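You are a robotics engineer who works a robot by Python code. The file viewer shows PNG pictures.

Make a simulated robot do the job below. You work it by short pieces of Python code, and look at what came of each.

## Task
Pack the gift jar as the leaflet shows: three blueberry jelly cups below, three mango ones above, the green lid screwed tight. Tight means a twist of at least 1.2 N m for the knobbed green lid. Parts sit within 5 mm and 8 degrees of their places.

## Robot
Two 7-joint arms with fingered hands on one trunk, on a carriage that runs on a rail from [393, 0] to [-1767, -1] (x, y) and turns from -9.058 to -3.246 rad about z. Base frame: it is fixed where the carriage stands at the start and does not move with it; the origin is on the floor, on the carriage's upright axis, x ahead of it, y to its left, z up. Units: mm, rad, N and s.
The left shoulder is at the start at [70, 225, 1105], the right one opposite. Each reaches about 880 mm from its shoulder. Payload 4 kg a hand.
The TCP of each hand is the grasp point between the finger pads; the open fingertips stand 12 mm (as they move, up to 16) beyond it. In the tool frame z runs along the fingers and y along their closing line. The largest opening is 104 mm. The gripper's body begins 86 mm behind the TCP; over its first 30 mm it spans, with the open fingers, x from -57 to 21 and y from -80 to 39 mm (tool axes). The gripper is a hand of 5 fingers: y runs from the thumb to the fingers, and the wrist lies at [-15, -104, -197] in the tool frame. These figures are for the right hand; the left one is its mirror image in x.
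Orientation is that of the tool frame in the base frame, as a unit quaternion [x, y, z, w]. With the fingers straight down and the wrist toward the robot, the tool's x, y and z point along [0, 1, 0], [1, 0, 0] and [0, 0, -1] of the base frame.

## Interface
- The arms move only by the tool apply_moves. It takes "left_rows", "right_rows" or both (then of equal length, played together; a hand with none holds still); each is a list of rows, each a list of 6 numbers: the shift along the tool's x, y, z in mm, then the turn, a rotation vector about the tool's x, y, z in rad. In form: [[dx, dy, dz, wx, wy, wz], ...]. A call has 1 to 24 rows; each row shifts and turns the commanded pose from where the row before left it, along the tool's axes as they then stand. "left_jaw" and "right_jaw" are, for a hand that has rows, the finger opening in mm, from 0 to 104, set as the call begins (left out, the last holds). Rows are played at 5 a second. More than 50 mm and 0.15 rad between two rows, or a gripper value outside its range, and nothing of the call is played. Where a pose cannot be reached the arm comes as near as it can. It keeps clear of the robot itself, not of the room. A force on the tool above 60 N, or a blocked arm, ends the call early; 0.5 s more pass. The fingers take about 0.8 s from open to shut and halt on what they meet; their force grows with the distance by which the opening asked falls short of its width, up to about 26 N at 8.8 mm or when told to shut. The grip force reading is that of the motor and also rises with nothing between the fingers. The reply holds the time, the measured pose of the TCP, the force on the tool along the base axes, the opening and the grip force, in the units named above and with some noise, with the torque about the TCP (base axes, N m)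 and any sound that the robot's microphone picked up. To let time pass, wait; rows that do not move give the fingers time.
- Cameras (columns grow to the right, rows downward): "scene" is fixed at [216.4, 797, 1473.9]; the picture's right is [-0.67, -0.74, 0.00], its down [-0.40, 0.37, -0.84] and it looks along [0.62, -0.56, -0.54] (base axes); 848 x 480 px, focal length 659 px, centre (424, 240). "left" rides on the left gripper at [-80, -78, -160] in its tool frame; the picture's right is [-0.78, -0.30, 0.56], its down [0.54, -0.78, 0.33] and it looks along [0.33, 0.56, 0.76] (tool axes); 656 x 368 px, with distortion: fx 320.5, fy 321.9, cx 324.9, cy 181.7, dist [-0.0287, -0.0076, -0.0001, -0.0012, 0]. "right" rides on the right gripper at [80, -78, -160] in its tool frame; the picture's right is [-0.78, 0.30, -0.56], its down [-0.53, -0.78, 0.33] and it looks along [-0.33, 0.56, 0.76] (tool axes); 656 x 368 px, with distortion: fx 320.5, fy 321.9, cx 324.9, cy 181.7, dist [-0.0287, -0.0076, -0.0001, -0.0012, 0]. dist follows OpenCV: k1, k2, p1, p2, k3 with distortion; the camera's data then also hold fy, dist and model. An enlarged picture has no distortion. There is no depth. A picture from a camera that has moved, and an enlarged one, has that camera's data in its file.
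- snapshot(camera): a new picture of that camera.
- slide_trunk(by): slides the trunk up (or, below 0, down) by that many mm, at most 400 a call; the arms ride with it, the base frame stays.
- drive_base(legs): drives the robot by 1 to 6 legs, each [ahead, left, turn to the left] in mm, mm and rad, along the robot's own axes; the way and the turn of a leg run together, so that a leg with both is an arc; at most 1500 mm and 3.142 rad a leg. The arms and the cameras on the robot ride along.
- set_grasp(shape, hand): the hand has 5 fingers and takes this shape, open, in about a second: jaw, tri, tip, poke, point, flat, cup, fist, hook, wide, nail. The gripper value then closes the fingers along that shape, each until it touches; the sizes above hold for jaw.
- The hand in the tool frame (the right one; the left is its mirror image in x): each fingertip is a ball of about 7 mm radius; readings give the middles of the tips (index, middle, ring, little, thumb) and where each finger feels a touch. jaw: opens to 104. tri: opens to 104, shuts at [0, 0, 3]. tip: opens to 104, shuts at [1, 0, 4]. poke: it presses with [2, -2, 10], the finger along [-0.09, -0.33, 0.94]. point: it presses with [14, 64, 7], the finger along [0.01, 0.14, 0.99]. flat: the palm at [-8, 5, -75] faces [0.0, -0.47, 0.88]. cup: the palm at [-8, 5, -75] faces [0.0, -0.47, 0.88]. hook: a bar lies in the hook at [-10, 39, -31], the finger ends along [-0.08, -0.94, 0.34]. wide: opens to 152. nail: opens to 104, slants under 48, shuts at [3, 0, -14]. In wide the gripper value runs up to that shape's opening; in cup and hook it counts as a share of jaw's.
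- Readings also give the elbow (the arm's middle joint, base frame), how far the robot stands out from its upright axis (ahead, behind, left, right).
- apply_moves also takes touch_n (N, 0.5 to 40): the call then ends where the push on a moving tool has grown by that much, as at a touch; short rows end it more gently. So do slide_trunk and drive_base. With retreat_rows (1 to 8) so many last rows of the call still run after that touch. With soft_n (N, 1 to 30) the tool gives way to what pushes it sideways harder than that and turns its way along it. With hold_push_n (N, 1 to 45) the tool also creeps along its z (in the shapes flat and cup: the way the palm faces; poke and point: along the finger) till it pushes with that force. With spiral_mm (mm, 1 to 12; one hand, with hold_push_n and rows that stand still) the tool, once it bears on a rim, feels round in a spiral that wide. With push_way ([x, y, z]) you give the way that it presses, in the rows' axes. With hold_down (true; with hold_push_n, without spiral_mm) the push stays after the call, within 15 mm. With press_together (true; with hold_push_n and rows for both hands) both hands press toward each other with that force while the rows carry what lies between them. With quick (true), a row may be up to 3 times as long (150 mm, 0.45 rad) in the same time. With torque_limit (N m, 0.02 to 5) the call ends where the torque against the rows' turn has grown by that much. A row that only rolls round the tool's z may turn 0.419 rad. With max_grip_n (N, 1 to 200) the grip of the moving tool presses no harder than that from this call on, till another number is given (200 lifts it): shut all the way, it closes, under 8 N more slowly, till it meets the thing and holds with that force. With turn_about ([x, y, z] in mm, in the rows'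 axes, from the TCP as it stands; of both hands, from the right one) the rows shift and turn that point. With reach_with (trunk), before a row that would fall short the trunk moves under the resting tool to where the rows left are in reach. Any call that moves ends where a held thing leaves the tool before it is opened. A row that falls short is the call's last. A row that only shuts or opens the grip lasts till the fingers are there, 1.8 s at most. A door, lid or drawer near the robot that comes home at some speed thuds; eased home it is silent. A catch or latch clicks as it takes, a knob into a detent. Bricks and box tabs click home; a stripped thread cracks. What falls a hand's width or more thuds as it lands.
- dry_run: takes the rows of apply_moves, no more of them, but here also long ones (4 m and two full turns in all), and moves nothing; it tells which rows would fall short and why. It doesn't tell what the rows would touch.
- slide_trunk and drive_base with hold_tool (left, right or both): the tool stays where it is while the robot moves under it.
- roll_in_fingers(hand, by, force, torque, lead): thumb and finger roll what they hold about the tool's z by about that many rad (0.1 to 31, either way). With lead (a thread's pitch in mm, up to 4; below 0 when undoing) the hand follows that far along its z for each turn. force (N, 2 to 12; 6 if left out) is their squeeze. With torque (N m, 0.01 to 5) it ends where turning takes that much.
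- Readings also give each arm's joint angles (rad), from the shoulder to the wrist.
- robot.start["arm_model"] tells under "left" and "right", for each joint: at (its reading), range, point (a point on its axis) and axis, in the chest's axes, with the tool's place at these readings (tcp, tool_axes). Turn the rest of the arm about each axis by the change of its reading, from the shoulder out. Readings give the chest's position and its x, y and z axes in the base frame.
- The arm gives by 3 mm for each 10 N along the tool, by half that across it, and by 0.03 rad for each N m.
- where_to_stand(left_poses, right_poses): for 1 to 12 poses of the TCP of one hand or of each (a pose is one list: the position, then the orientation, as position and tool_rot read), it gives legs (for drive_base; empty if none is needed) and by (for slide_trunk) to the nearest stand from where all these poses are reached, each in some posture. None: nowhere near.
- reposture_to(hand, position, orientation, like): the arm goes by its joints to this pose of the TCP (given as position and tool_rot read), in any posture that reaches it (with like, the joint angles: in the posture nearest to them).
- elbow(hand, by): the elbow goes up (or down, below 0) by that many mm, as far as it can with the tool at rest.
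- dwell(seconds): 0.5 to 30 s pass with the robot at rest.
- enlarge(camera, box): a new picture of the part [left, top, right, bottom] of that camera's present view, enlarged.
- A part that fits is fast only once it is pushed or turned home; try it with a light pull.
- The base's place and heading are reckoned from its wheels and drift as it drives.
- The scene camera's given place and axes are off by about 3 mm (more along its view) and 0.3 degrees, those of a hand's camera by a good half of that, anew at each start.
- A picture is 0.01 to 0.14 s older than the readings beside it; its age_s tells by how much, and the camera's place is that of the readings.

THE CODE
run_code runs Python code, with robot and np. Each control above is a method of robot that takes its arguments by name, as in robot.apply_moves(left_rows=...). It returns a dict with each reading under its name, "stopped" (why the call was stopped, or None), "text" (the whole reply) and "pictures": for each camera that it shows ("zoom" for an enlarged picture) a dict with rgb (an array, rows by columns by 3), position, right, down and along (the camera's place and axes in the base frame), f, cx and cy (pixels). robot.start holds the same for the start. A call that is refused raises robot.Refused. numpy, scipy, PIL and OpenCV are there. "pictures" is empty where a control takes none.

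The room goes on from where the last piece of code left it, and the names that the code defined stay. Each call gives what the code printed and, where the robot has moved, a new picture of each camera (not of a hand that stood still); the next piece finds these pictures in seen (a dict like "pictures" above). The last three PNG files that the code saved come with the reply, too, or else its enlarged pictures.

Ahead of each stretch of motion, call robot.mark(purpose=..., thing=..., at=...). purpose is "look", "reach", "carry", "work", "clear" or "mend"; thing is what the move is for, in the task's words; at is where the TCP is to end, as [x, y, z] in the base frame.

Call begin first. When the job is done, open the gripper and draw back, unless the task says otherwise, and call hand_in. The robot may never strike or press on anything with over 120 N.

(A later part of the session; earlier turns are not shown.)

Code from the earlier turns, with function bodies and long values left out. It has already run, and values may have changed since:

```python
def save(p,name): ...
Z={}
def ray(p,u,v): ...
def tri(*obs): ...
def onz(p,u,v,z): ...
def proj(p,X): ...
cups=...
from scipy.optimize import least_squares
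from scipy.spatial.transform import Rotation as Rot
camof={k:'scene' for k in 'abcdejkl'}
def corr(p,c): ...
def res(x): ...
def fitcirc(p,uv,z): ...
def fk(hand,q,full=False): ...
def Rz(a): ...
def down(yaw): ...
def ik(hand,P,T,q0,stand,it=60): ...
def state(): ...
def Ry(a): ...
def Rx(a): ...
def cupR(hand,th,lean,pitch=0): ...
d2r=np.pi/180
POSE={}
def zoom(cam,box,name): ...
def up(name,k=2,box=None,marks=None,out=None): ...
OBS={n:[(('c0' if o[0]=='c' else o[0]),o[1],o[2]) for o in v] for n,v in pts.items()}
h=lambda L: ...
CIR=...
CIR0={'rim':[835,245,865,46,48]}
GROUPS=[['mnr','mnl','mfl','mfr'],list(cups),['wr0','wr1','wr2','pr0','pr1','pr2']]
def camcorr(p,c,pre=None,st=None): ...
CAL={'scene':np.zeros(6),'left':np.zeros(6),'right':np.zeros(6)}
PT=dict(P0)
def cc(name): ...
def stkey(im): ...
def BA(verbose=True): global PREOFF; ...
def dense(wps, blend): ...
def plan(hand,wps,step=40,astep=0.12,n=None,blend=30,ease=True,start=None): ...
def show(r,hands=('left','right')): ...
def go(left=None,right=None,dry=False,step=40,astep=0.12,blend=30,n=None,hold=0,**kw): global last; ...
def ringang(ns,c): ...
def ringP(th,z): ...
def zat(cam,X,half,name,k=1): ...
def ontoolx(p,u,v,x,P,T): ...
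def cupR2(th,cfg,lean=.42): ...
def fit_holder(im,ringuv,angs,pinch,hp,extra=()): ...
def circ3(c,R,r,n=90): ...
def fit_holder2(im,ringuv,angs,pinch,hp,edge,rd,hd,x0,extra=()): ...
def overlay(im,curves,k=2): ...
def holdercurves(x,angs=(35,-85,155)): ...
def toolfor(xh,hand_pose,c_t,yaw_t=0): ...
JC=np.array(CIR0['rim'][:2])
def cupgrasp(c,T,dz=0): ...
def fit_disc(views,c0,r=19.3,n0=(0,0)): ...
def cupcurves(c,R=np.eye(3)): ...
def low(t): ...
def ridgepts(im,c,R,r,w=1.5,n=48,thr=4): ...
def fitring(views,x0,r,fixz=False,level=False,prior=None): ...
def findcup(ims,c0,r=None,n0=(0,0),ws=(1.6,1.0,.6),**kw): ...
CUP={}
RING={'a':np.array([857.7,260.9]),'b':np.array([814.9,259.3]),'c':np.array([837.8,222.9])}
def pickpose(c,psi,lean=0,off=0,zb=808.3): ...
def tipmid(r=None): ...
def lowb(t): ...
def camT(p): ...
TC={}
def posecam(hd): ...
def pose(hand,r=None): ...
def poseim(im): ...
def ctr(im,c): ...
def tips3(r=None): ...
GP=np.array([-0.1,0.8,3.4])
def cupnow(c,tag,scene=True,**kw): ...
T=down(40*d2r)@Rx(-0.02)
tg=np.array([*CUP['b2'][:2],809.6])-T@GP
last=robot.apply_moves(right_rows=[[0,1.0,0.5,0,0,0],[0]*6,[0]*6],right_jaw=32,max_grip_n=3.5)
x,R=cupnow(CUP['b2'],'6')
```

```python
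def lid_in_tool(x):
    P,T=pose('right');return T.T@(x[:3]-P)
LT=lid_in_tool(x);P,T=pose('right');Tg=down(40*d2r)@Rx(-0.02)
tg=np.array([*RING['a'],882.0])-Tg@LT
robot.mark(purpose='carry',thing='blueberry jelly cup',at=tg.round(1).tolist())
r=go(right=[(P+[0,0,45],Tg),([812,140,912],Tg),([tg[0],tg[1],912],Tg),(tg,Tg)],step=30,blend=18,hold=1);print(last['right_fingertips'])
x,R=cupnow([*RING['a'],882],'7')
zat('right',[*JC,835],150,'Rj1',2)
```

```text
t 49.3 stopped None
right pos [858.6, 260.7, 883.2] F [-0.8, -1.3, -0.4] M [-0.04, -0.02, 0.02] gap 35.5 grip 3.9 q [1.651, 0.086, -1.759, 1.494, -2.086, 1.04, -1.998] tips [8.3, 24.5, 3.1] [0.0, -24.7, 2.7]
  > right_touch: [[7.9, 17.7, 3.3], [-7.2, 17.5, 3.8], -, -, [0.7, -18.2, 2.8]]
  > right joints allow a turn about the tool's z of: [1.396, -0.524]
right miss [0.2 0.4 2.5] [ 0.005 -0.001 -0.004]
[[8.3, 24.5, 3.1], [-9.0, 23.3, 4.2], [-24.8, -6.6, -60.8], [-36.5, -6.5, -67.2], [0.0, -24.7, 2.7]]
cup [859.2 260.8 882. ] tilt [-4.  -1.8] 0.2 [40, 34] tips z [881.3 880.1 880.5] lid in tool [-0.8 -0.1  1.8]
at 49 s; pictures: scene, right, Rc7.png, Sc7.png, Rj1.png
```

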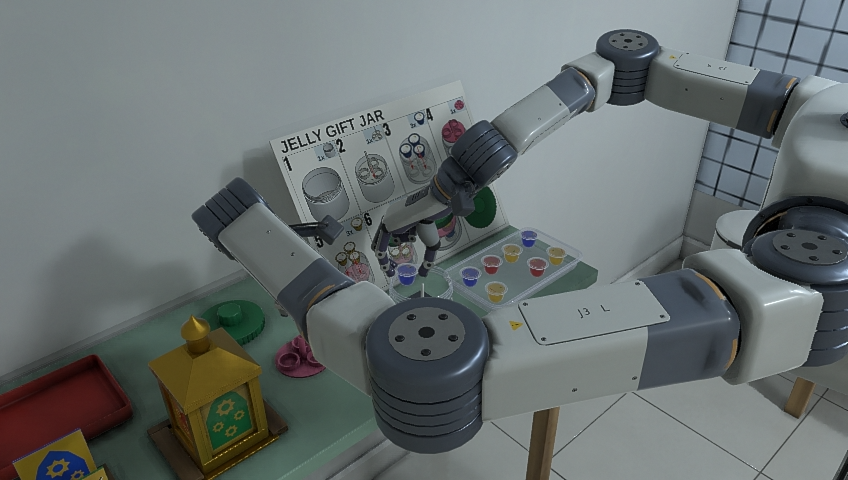

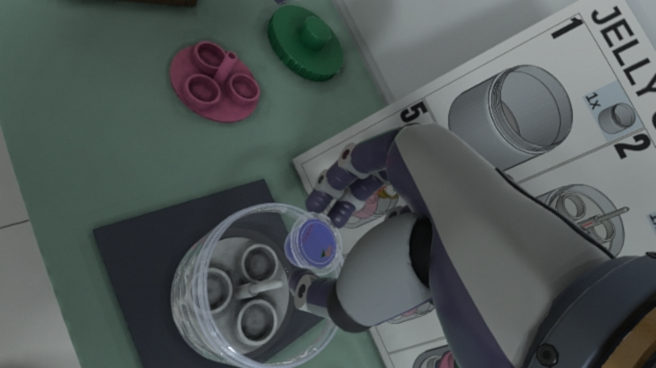

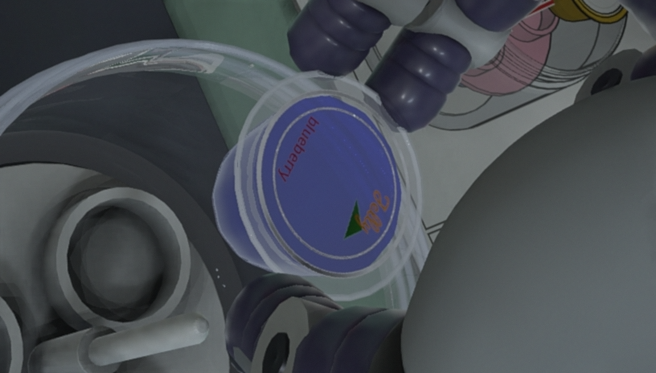

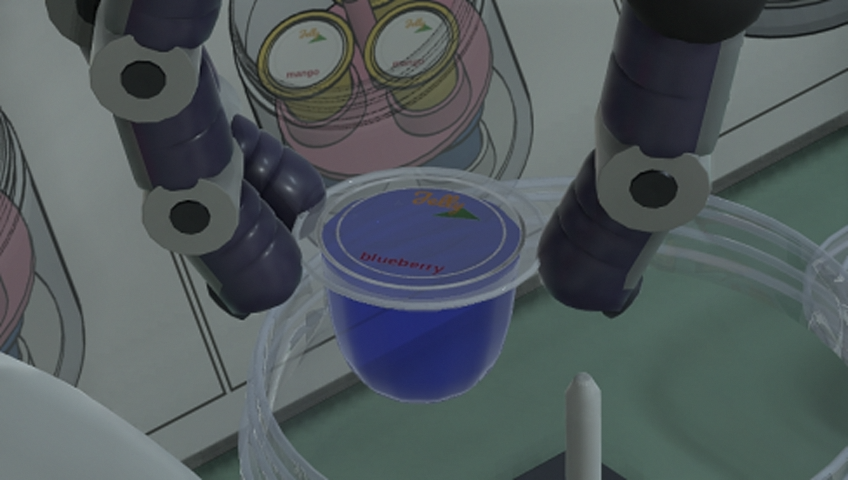

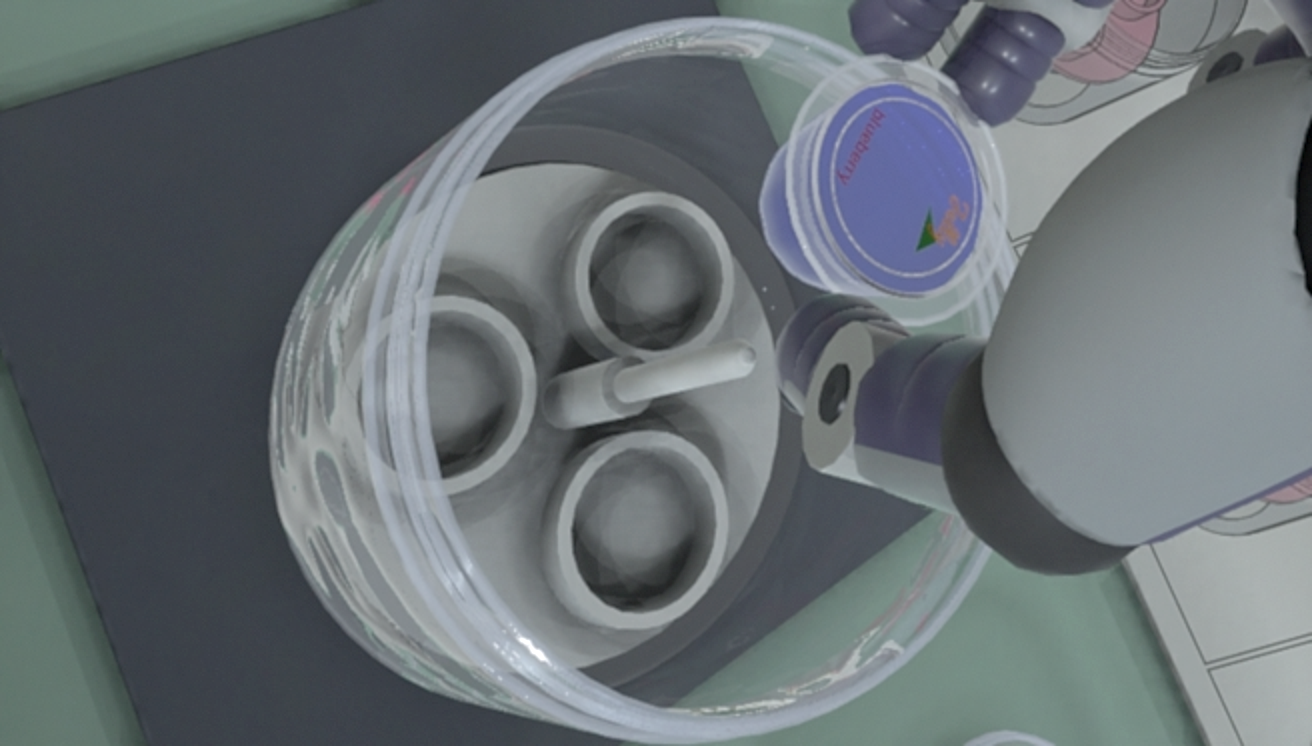

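```python
zoom('right',[80,160,290,280],'Rj2');up('Rj2')
zoom('right',[160,0,380,124],'Rj3');up('Rj3')
OBS['ra']=[('L7',216.5,218.5),('Rj1',327,138.5)];OBS['rb']=[('L7',390.5,209),('Rj1',223.5,197.5)];OBS['rc']=[('L7',326.5,107),('Rj1',321,264.5)]
OBS['sp']+=[('Rj1',375,177.5),('Sc7',583,375)]
GROUPS.append(['ra','rb','rc'])
CIR['rim2']+=[('Rj1',0,h([(700,21),(780,30),(422,330),(423,420),(446,510),(496,600),(700,737),(800,722),(900,660),(960,590),(450,205)]))]
BA(False);print({k:PT[k].round(1) for k in('ra','rb','rc','sp')},CIR0['rim2'],CAL)
k=CIR0['rim2'];overlay('Rj1',[circ3(k[:3],np.eye(3),k[3],120)]+[circ3(PT[n],np.eye(3),14.5,40) for n in('ra','rb','rc')])
```

```text
{'ra': array([856.9, 261.5, 800.1]), 'rb': array([814.7, 259.4, 800.1]), 'rc': array([837. , 223.6, 800.1]), 'sp': array([836.4, 248.2, 862.6])} [837.8698 248.9733 864.6677  46.9133] {'scene': array([-2.5315, -1.3913,  0.8319,  0.0022, -0.0054,  0.0004]), 'left': array([-0.1733,  0.9285,  3.3863,  0.0009, -0.0011,  0.0026]), 'right': array([-0.396 , -0.727 , -1.2217, -0.0013,  0.0001,  0.0007])}
at 49 s; pictures: Rj2.png, Rj3.png, ov.png
```

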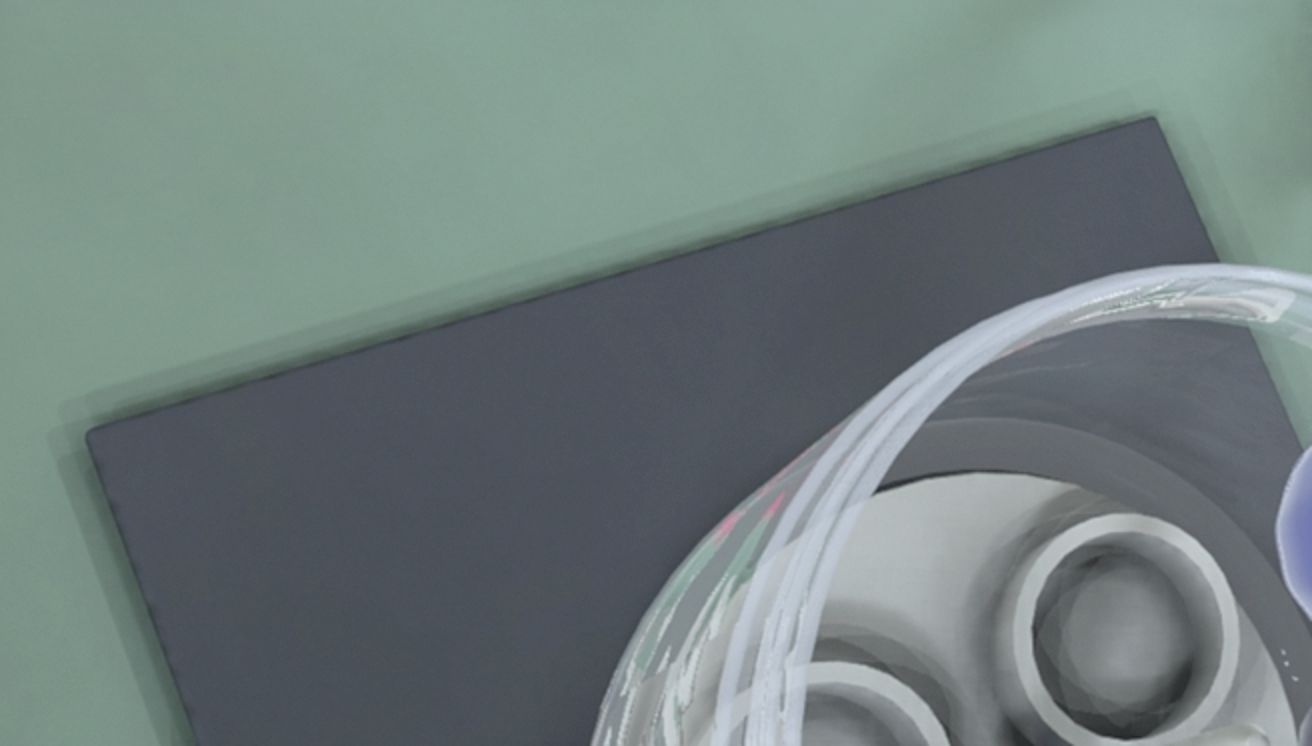

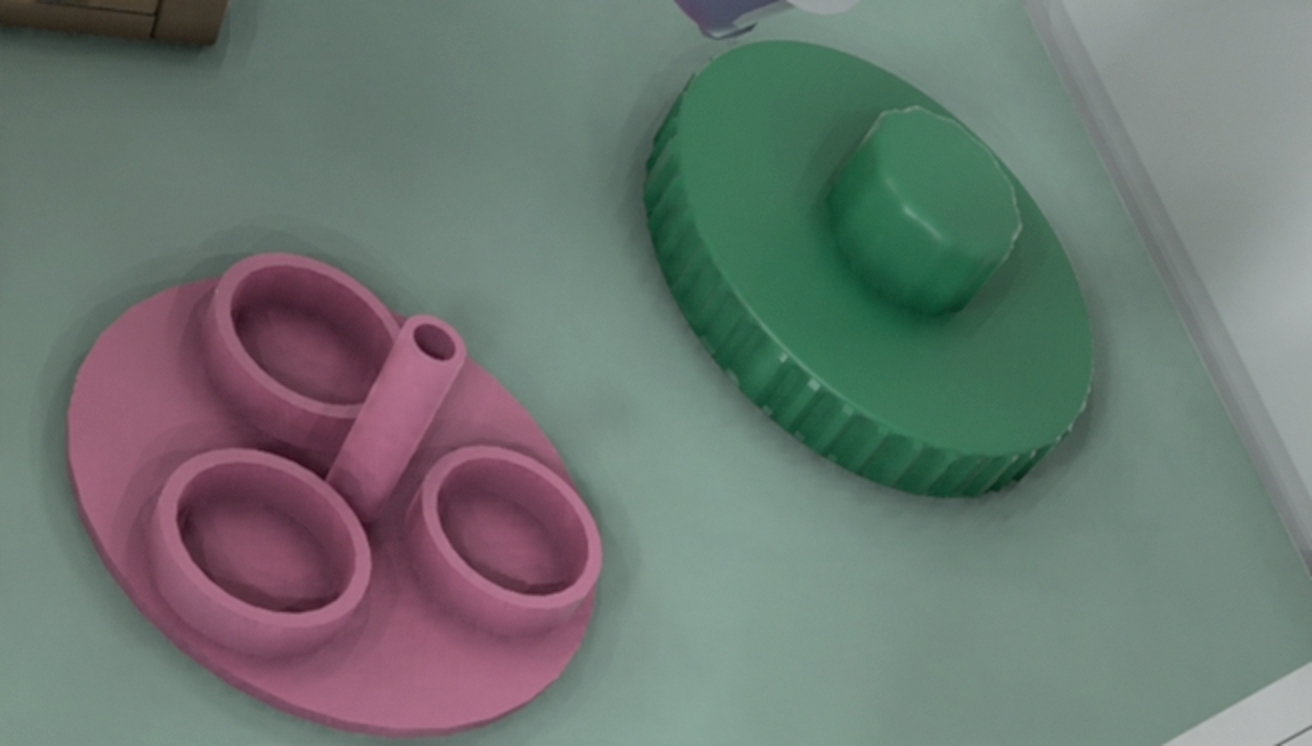

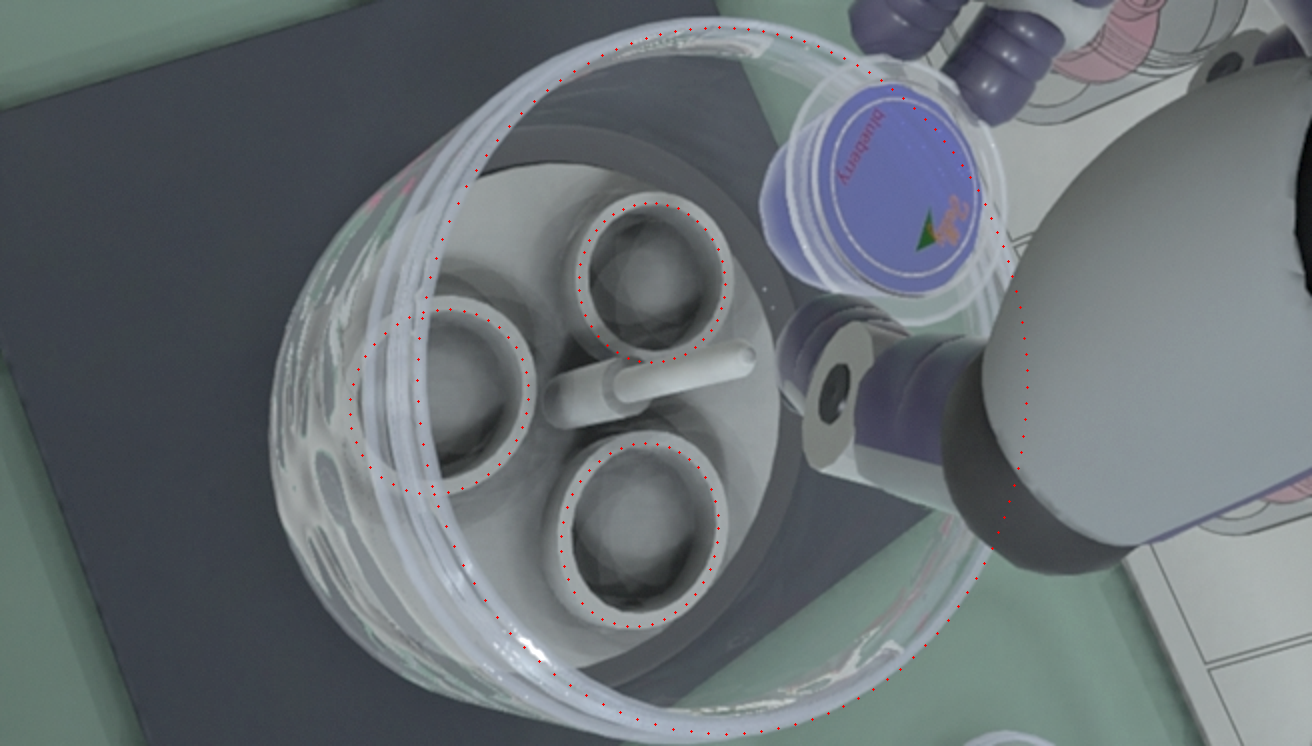

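```python
OBS['mnl']+=[('Rj2',43.5,216)];OBS['mfl']+=[('Rj2',578,58)];OBS['pt']+=[('Rj3',217,170)];OBS['kn']+=[('Rj3',471,93)]
OBS['pr0']+=[('Rj3',155,167)];OBS['pr1']+=[('Rj3',133,268)];OBS['pr2']+=[('Rj3',256,264)]
BA(False);print({k:PT[k].round(1) for k in('ra','rb','rc','sp','pt','kn','mnl')},CIR0['rim2'],CAL)
def findcup2(ims,c0,n0=(0,0),prior=None):
    x,R,e,n_=findcup(ims,np.array(c0,float),n0=n0)
    def RR(x): return Rot.from_rotvec([x[3],x[4],0]).as_matrix()
    rings=[(12.0,0.0,.5),(18.6,-1.3,.7)]
    for it in range(2):
        R=RR(x);V=[(im,r,dz,ridgepts(im,x[:3]+dz*R[:,2],R,r,w,thr=3)) for im in ims for r,dz,w in rings]
        def f(x):
            R=RR(x);o_=[]
            for im,r,dz,uv in V:
                p=cc(im)
                for u,v in uv:
                    o,d=ray(p,u,v);o=R.T@(o-x[:3]);d=R.T@d;X=o+d*(dz-o[2])/d[2];o_.append((np.linalg.norm(X[:2])-r)/0.25)
            if prior is not None: o_+=list(prior(x))
            return o_
        s=least_squares(f,x,loss='cauchy',x_scale=[1,1,1,.05,.05]);x=s.x
    return x,RR(x),round(np.median(np.abs(s.fun))*.25,2),[len(v[3]) for v in V]
for tag,c in(('5',CUP['b2']),('6',CUP['b2']),('7',[859,261,882])):
    P,T=poseim('Rc'+tag)
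    for ims in(['Rc'+tag],['Rc'+tag,'Sc'+tag]):
        x,R,e,n_=findcup2(ims,c);print(tag,len(ims),x[:3].round(1),(x[3:]/d2r).round(1),e,n_,'tool',(T.T@(x[:3]-P)).round(1))
```

```text
{'ra': array([857.1, 261.1, 799.6]), 'rb': array([814.8, 259.1, 799.6]), 'rc': array([837.1, 223.2, 799.6]), 'sp': array([836.5, 247.9, 862.3]), 'pt': array([897.3, 436.2, 824.1]), 'kn': array([1035.8,  481.2,  814.8]), 'mnl': array([763.1, 330. , 783. ])} [838.0232 248.6312 864.3365  46.962 ] {'scene': array([-2.9053, -1.405 ,  1.0924,  0.0022, -0.005 ,  0.0003]), 'left': array([-0.1772,  0.9392,  3.1142,  0.0005, -0.0013,  0.0021]), 'right': array([-0.3767, -0.6988, -1.1015, -0.0018,  0.0002,  0.0015])}
5 1 [796.6  69.2 812.5] [ 0.1 -0. ] 0.15 [48, 48] tool [-0.2  0.8  1. ]
5 2 [797.1  69.3 811.5] [-1.3 -1. ] 0.27 [48, 48, 46, 30] tool [-0.4  1.2  2.1]
6 1 [795.5  68.7 812.5] [2.7 1. ] 0.19 [48, 45] tool [ 0.3 -1.3 -1. ]
6 2 [796.2  68.9 811.7] [0.2 1.1] 0.22 [48, 46, 45, 25] tool [ 0.  -0.6 -0.2]
7 1 [857.4 260.8 885.2] [3.4 1.5] 0.17 [48, 43] tool [ 0.4 -1.4 -1.4]
7 2 [858.7 260.8 883. ] [1.5 0.3] 0.24 [48, 44, 45, 22] tool [-0.4 -0.5  0.8]
at 49 s; pictures: none, as the robot has not moved
```

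```python
def nudge(d,hand='right',rv=(0,0,0),n=1,**kw):
    global last
    P,T=pose(hand);row=[*(T.T@np.array(d,float)/n).tolist(),*(T.T@np.array(rv,float)/n).tolist()]
    last=robot.apply_moves(**{hand+'_rows':[row]*n},**kw);show(last,[hand]);print('moved',(pose(hand)[0]-P).round(1))
def cupcheck(c,tag,scene=True):
    zat('right',c,90,'Rc'+tag);ims=['Rc'+tag]
    if scene: zat('scene',c,40,'Sc'+tag);ims.append('Sc'+tag)
    x,R,e,n_=findcup2(ims,c);P,T=pose('right')
    print('cup',x[:3].round(1),'tilt',(x[3:]/d2r).round(1),e,n_,'tips z',tips3()[:,2].round(1),'lid in tool',(T.T@(x[:3]-P)).round(1));return x,R
nudge([-0.9,0.4,-4.2],n=2)
x,R=cupcheck([857.6,261.2,879],'8')
```

```text
t 50.2 stopped None
right pos [857.4, 260.8, 879.6] F [0.7, -0.1, 0.1] M [0.03, 0.0, 0.02] gap 34.2 grip 3.6 q [1.644, 0.086, -1.765, 1.494, -2.096, 1.035, -1.991] tips [7.5, 23.7, 4.6] [0.0, -24.7, 2.7]
  > right_touch: [[5.8, 18.3, 3.4], [-7.5, 17.8, 2.8], -, -, [0.6, -18.9, 3.2]]
  > right joints allow a turn about the tool's z of: [1.396, -0.524]
moved [-1.1 -1.2 -4.7]
cup [858.5 259.9 877.6] tilt [-0.5  1.3] 0.14 [32, 39, 32, 18] tips z [875.1 876.4 875.8] lid in tool [-0.7  0.4  1.5]
at 50 s; pictures: scene, right, Rc8.png, Sc8.png
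```

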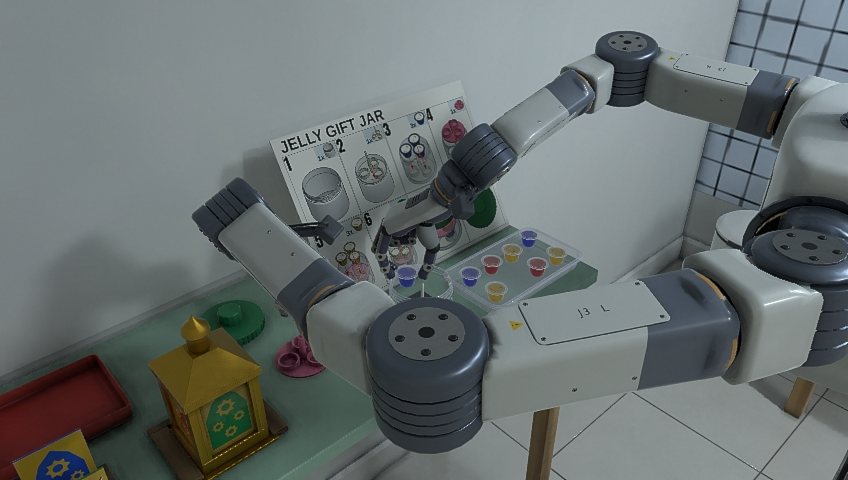

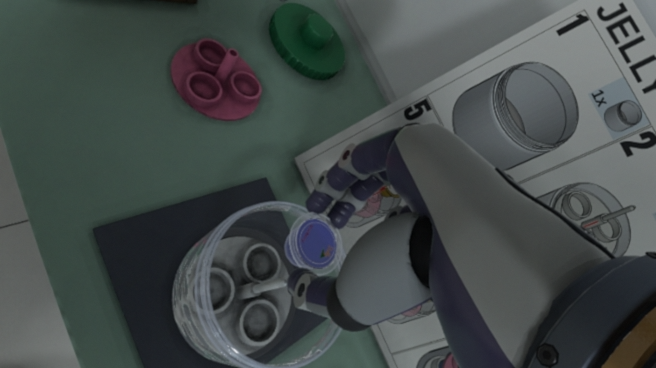

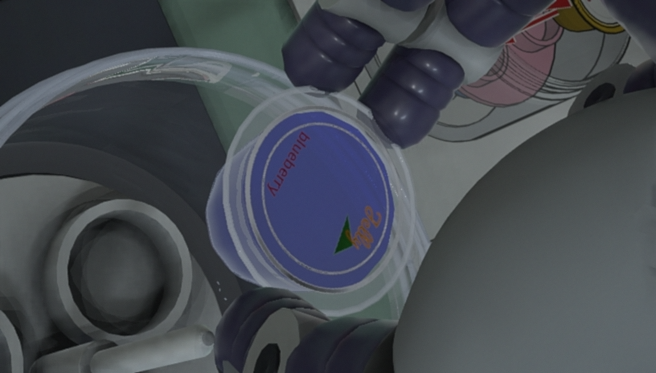

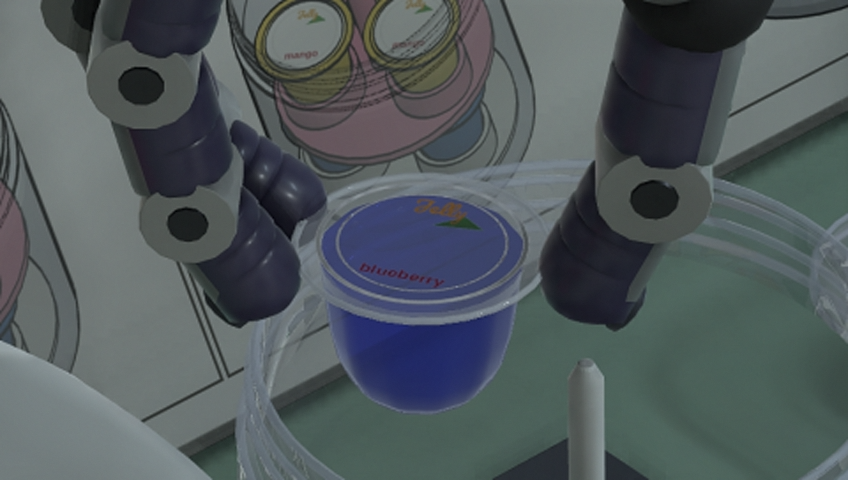

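```python
robot.mark(purpose='clear',thing='blueberry jelly cup',at=pose('right')[0].round(1).tolist())
last=robot.apply_moves(right_rows=[[0]*6],right_jaw=54);show(last,['right'])
zat('right',[*JC,825],120,'Rj4',2);zat('left',[*JC,815],110,'Lj4',2)
```

```text
t 51.8 stopped None
right pos [857.4, 260.7, 879.7] F [0.1, -1.1, -0.9] M [-0.01, -0.01, -0.01] gap 53.9 grip 0.2 q [1.644, 0.086, -1.763, 1.494, -2.096, 1.035, -1.991] tips [8.7, 34.2, 4.2] [-0.4, -35.2, 3.7]
  > left_mean force: [0.29, 0.03, 0.24]
  > right_mean force: [0.21, -0.23, -0.25]
  > right joints allow a turn about the tool's z of: [1.396, -0.524]
at 52 s; pictures: scene, right, Rj4.png, Lj4.png
```

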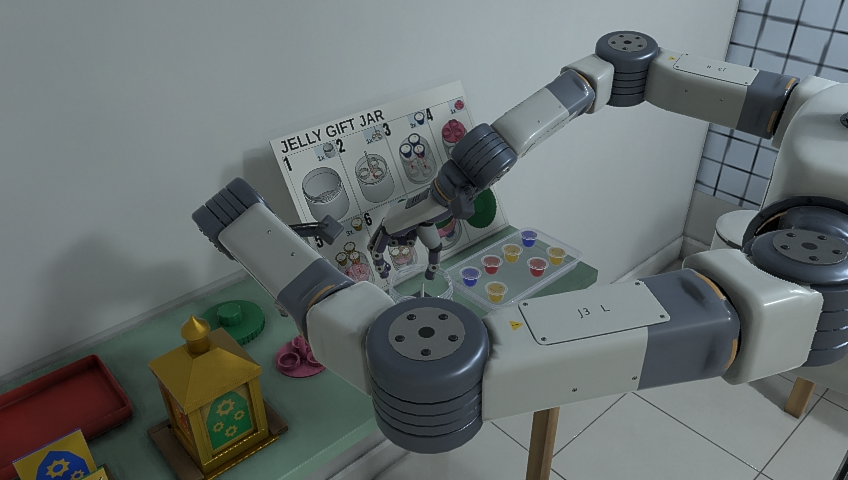

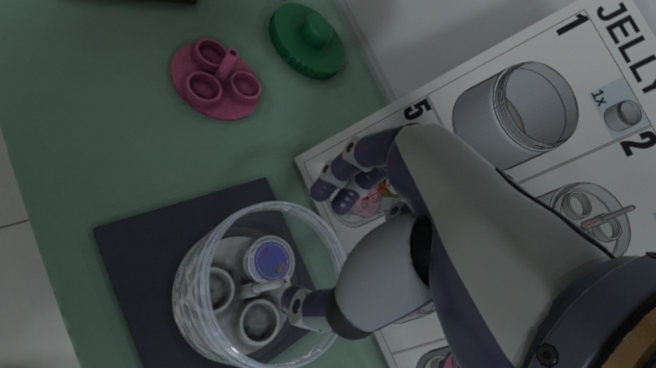

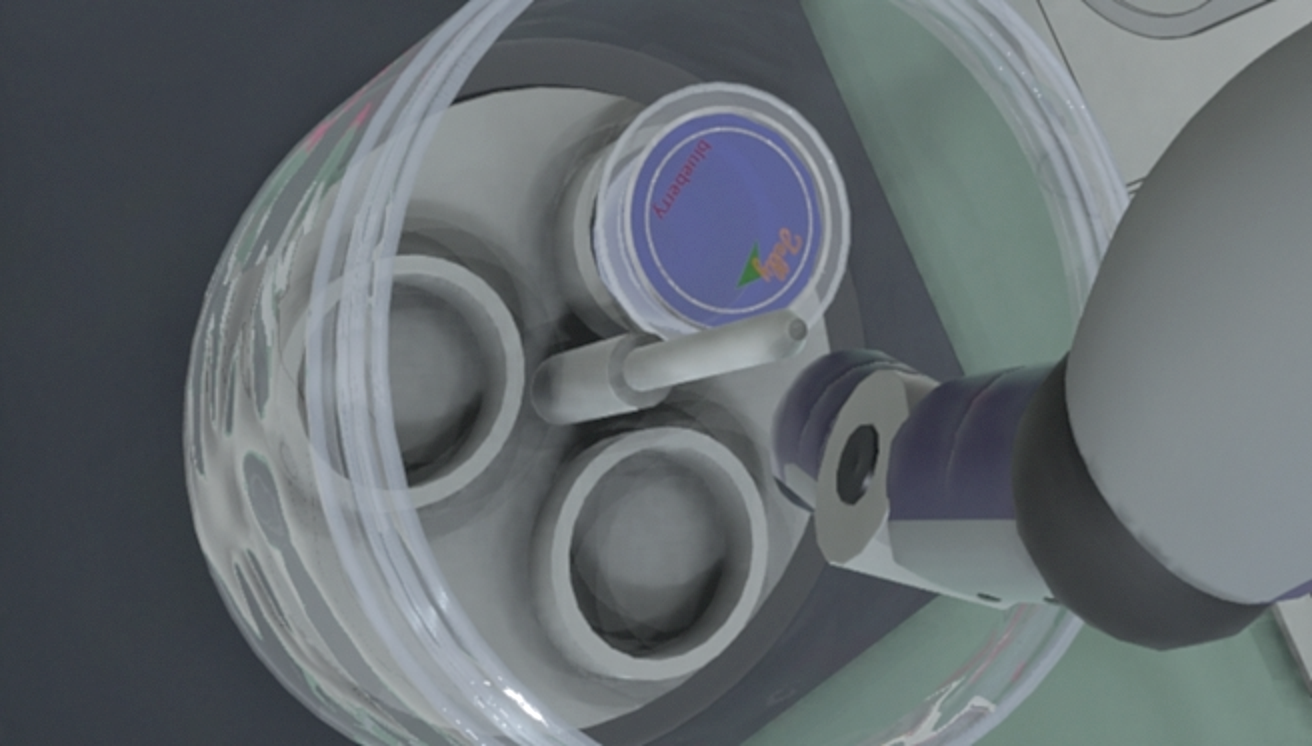

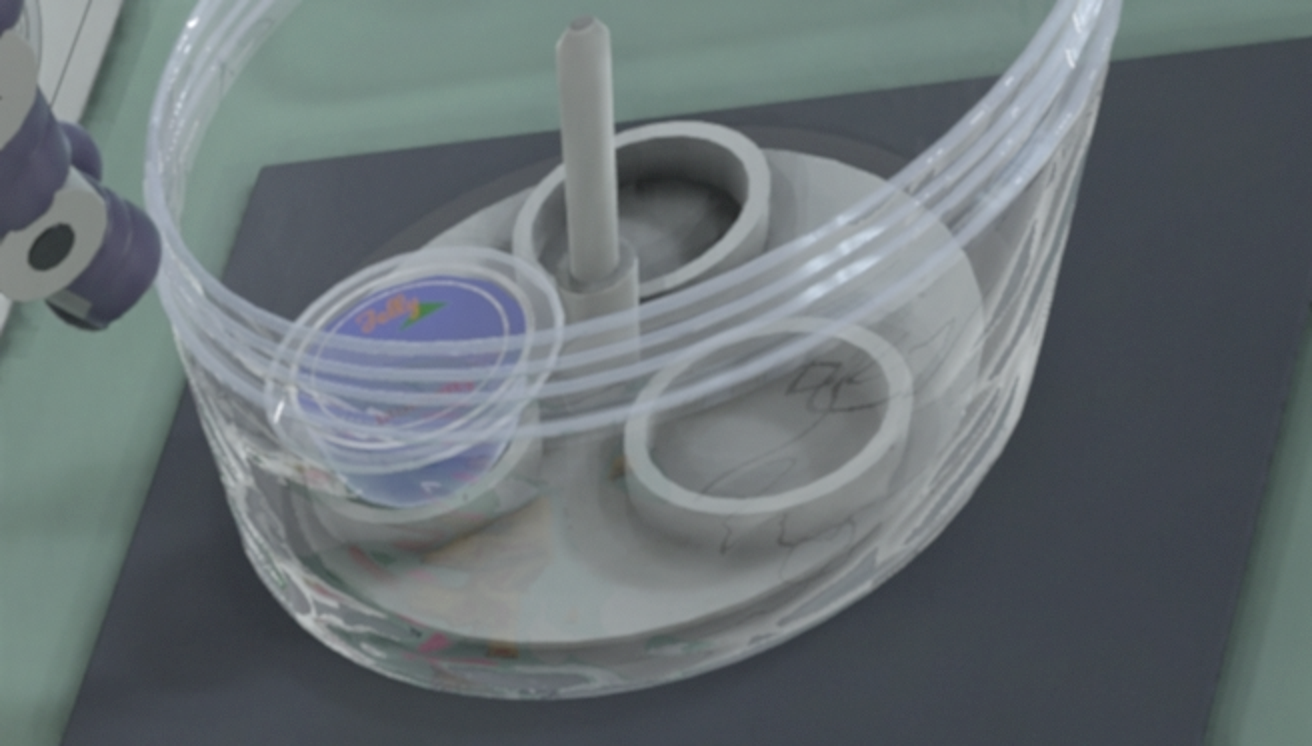

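```python
x,R,e,n_=findcup2(['Rj4','Lj4'],onz(cc('Rj4'),364,110,816));print('seated a',x[:3].round(1),(x[3:]/d2r).round(1),e,n_)
zoom('scene',[450,228,574,312],'S10')
for k in('b1','m1','m2','m3','b3','r1','r2'):
    x,R,e,n_=findcup(['S10'],np.r_[CUP[k][:2]+[.7,0],811.4],fixz=True,level=True);CUP[k]=x[:3];print(k,x[:3].round(1),e,n_)
def pickT(psi): return down(psi*d2r)@Rx(-0.02)
def hover(c,psi,dz=13): T=pickT(psi);return (np.array([c[0],c[1],809.3+dz])-T@GP,T)
g=hover(CUP['b1'],45);P,T=pose('right')
robot.mark(purpose='reach',thing='blueberry jelly cup',at=(g[0]-[0,0,13]).round(1).tolist())
r=go(right=[(P+[0,0,14],T),([855,165,890],g[1]),(g[0]+[0,0,20],g[1]),g],right_jaw=43,step=32,blend=14);print(last['right_fingertips'])
x,R=cupcheck(CUP['b1'],'9')
zat('right',CUP['b1']+[10,10,0],130,'Rt1',2)
```

```text
seated a [855.8 259.2 818.4] [-0.7 -0.7] 0.26 [48, 39, 19, 22]
b1 [854.2 120.9 811.4] 0.17 [35]
m1 [794.4 120.5 811.4] 0.21 [34]
m2 [854.7  12.9 811.4] 0.18 [34]
m3 [795.1 -41.4 811.4] 0.18 [34]
b3 [867.3 -49.4 811.4] 0.19 [33]
r1 [854.5  66.9 811.4] 0.16 [36]
r2 [794.8  12.5 811.4] 0.21 [35]
t 53.9 stopped None
right pos [855.9, 122.4, 826.6] F [0.0, 0.4, 0.1] M [-0.01, 0.04, -0.01] gap 43.8 grip 0.1 q [1.574, 0.496, -1.843, 1.864, -2.257, 0.911, -2.046] tips [9.0, 29.0, 4.1] [-0.3, -29.5, 3.1]
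  > right joints allow a turn about the tool's z of: [5.585, -0.524]
right miss [0.4 2.6 1. ] [ 0.005 -0.003  0.005]
[[9.0, 29.0, 4.1], [-9.3, 27.8, 4.4], [-25.3, -6.9, -55.2], [-35.7, -8.1, -62.4], [-0.3, -29.5, 3.1]]
cup [853.2 121.4 812.5] tilt [-1.1 -0.7] 0.19 [46, 47, 42, 33] tips z [823.3 822.9 822.8] lid in tool [-0.5 -2.  14.1]
at 54 s; pictures: scene, right, Rc9.png, Sc9.png, Rt1.png
```

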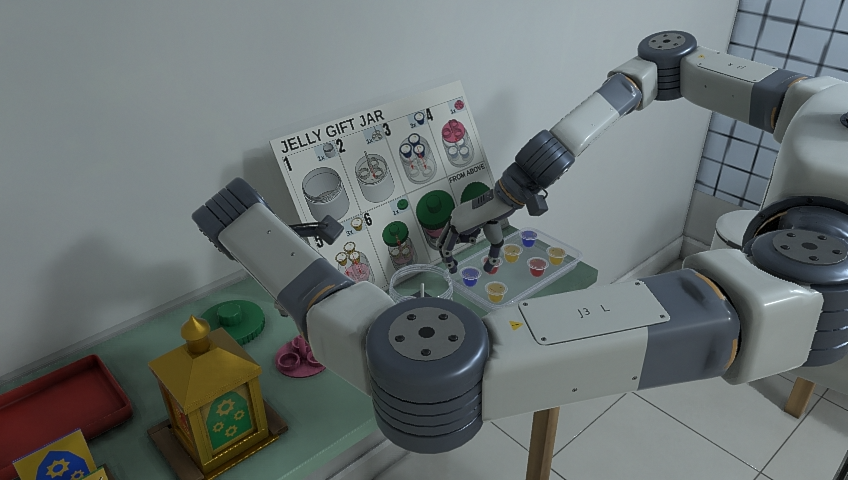

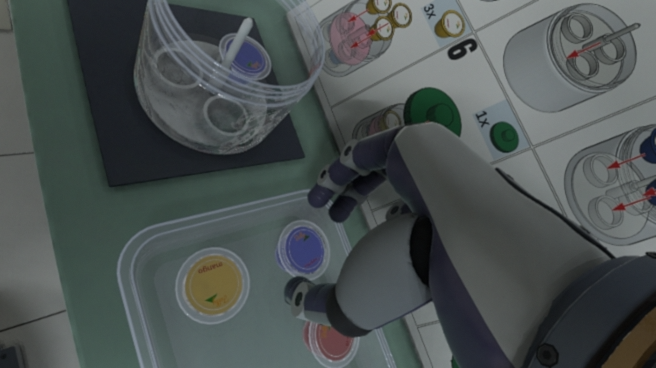

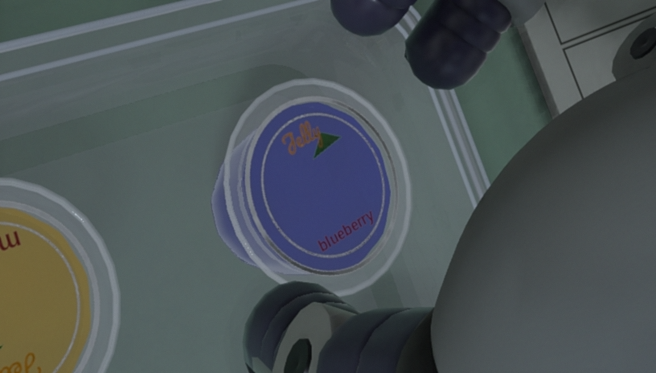

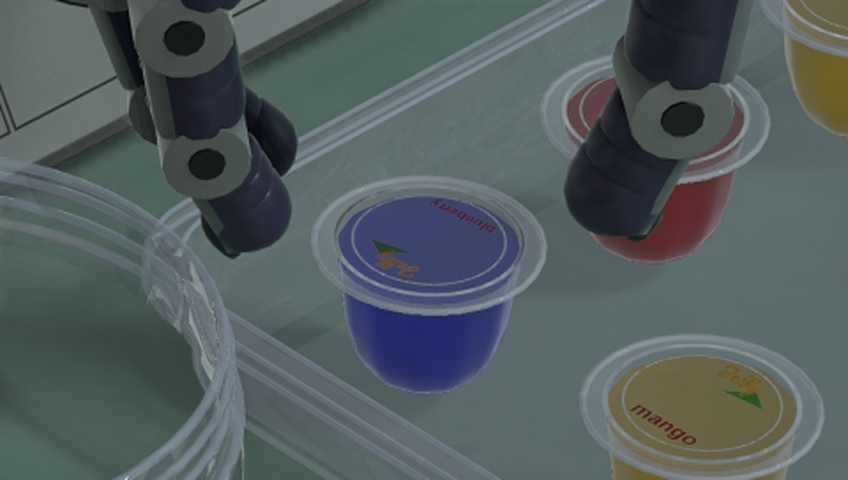

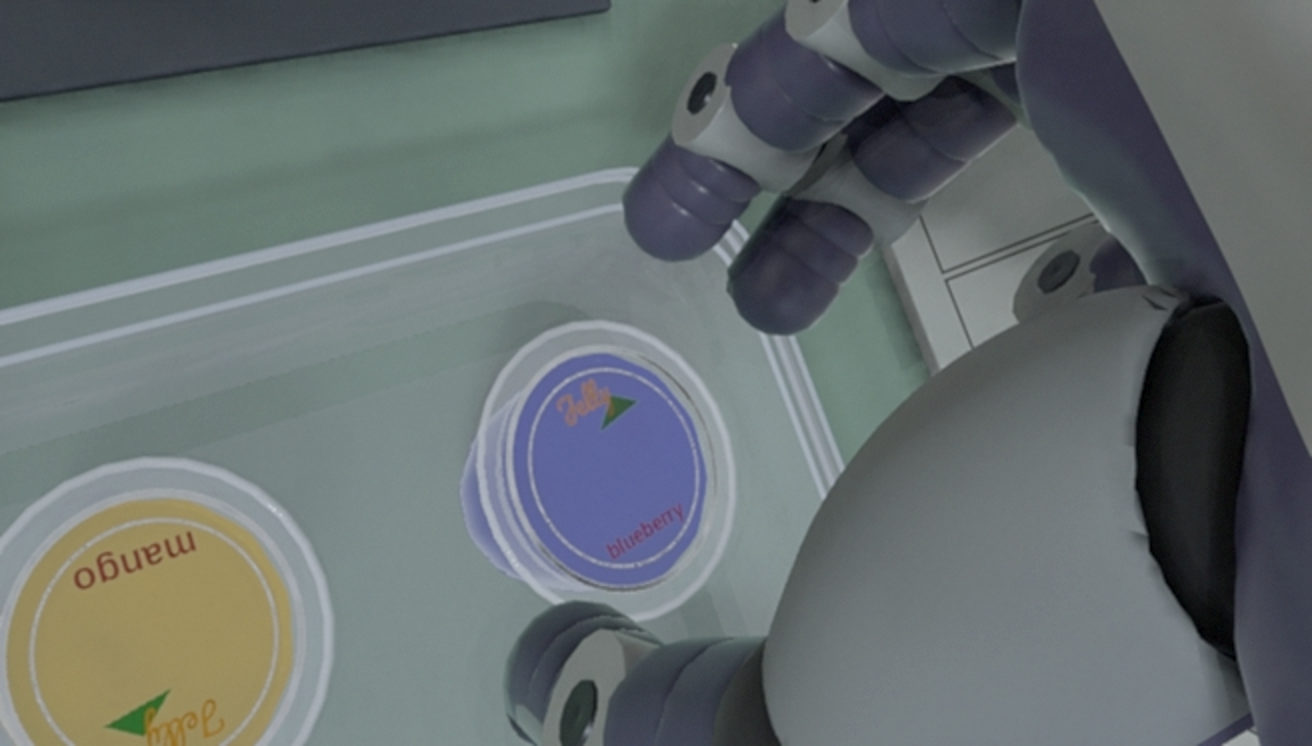

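```python
print([onz(cc('Rt1'),*uv,806).round(1) for uv in h([(300,292),(610,209),(790,420)])])
LTGT=np.array([-0.1,0.3,0.9])
def descend(x,psi,tag):
    T=pickT(psi);c=np.array([*onz_c(x),811.9]) ;tg=c-T@LTGT
    go(right=[(tg,T)],n=3);return cupcheck(c,tag)
def onz_c(x): return x[:2]+(x[2]-811.9)*np.array([0.9,-0.7])
x,R=descend(x,45,'10')
```

```text
[array([822.6, 153.9, 806. ]), array([870.4, 154.7, 806. ]), array([887.6, 118.6, 806. ])]
t 55.0 stopped None
right pos [855.3, 120.0, 812.4] F [-0.6, 0.1, 0.8] M [-0.01, -0.04, 0.0] gap 43.7 grip 0.1 q [1.552, 0.49, -1.852, 1.854, -2.281, 0.908, -2.032] tips [9.0, 27.5, 3.7] [-0.3, -29.5, 3.1]
  > right_touch: [[14.5, 33.3, 7.7], -, -, -, -]
  > right joints allow a turn about the tool's z of: [5.585, -0.524]
right miss [ 2.6 -0.6  0.5] [-0.002  0.003 -0.004]
cup [855.4 120.8 811.1] tilt [-2.5  1.6] 0.23 [32, 37, 32, 37] tips z [810.1 809.4 809.7] lid in tool [ 0.8 -0.   2.2]
at 55 s; pictures: scene, right, Rc10.png, Sc10.png
```

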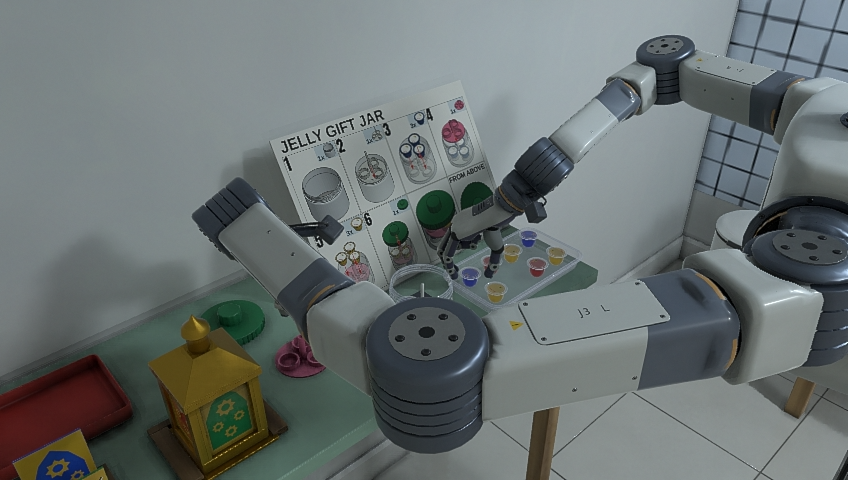

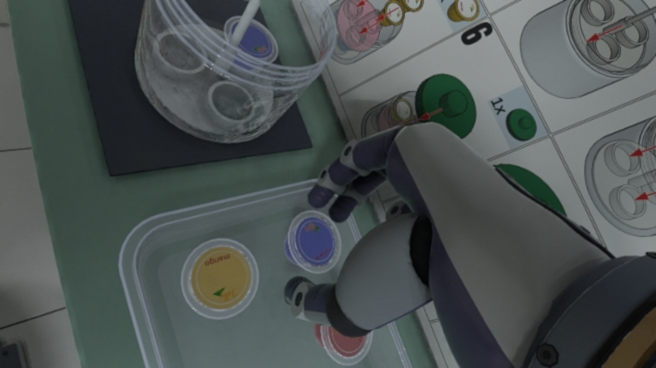

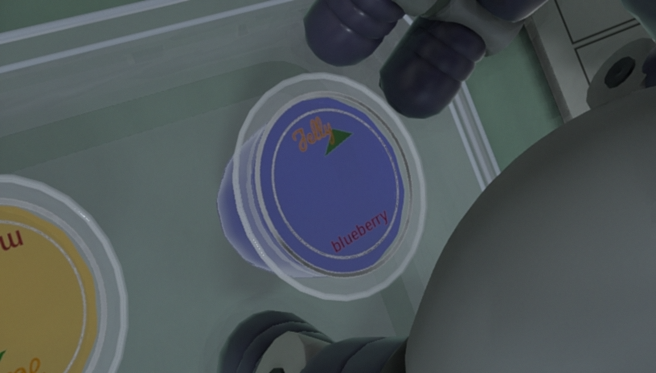

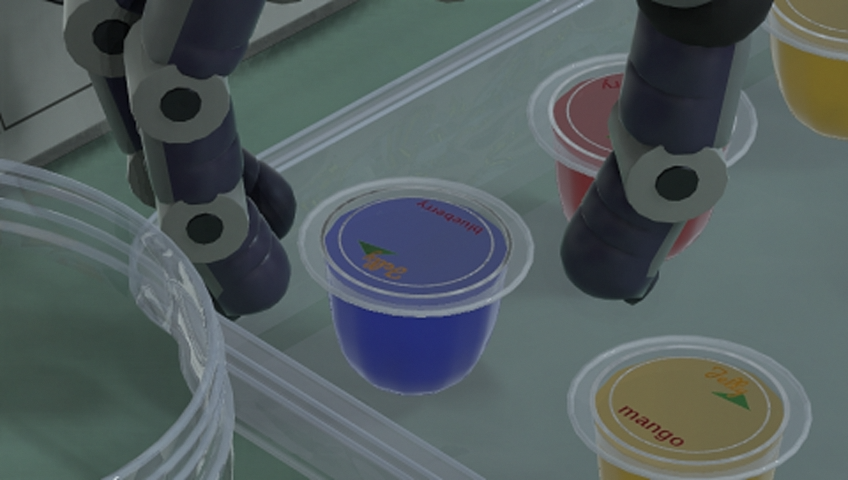

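```python
RING={'a':PT['ra'][:2].copy(),'b':PT['rb'][:2].copy(),'c':PT['rc'][:2].copy()};JC=CIR0['rim2'][:2].copy()
def touches(r,hand='right'):
    l=[s for s in r['text'].split('\n') if s.startswith(hand+'_touch')]
    return 0 if not l else l[0].count('[')-1
def grip(row=(0,0.6,0.6)):
    global last
    last=robot.apply_moves(right_rows=[[*row,0,0,0],[0]*6,[0]*6],right_jaw=32,max_grip_n=3.5);show(last,['right']);return touches(last)
LH=np.array([-0.2,-0.4,0.6])
def carry(ring,psi=45,what='blueberry jelly cup',z=880.5):
    P,T=pose('right');Tg=pickT(psi);tg=np.array([*ring,z])-Tg@LH
    robot.mark(purpose='carry',thing=what,at=tg.round(1).tolist())
    m=P+(tg-P)*min(.35,25/np.linalg.norm((tg-P)[:2]));m[2]=908
    go(right=[(P+[0,0,50],T),(m,Tg),([tg[0],tg[1],908],Tg),(tg,Tg)],step=30,blend=16,hold=1)
nt=grip();x,R=cupcheck(x[:3],'11')
if nt==3 and np.hypot(*x[3:])<0.1:
    carry(RING['b']);x,R=cupcheck([*RING['b'],881],'12');zat('right',[*JC,835],150,'Rj5',2)
```

```text
t 56.6 stopped None
right pos [854.3, 118.4, 811.5] F [0.2, 0.5, -0.3] M [0.03, 0.01, -0.02] gap 31.9 grip 2.3 q [1.55, 0.49, -1.852, 1.854, -2.283, 0.908, -2.032] tips [9.1, 23.8, 3.3] [0.2, -24.7, 3.2]
  > left_mean force: [-0.04, 0.13, -0.1]
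  > right_mean force: [-0.19, -0.3, 0.18]
  > right_touch: [[8.4, 17.0, 3.8], [-6.4, 17.0, 3.7], -, -, [0.6, -18.4, 2.1]]
  > right joints allow a turn about the tool's z of: [5.585, -0.524]
cup [852.7 121.2 812.1] tilt [-1.7  0.2] 0.22 [48, 44, 38, 22] tips z [808.4 807.4 807.7] lid in tool [ 1.7 -0.6 -0.7]
t 59.3 stopped None
right pos [812.9, 258.4, 880.3] F [0.3, 0.8, 0.3] M [0.01, 0.0, -0.02] gap 33.7 grip 2.6 q [1.672, 0.098, -1.768, 1.627, -2.098, 1.042, -1.969] tips [9.6, 22.7, 3.6] [-1.0, -24.5, 2.9]
  > right_touch: [[8.4, 17.9, 3.7], [-6.6, 17.4, 2.8], -, -, [1.6, -18.8, 2.1]]
  > right joints allow a turn about the tool's z of: [1.571, -0.524]
right miss [-1.9 -0.6 -1.2] [-0.     0.002  0.004]
cup [812.  259.8 882.9] tilt [ 1.  -0.2] 0.28 [24, 22, 23, 11] tips z [876.7 876.5 876.5] lid in tool [ 1.4 -0.  -3. ]
at 59 s; pictures: scene, right, Rc12.png, Sc12.png, Rj5.png
```

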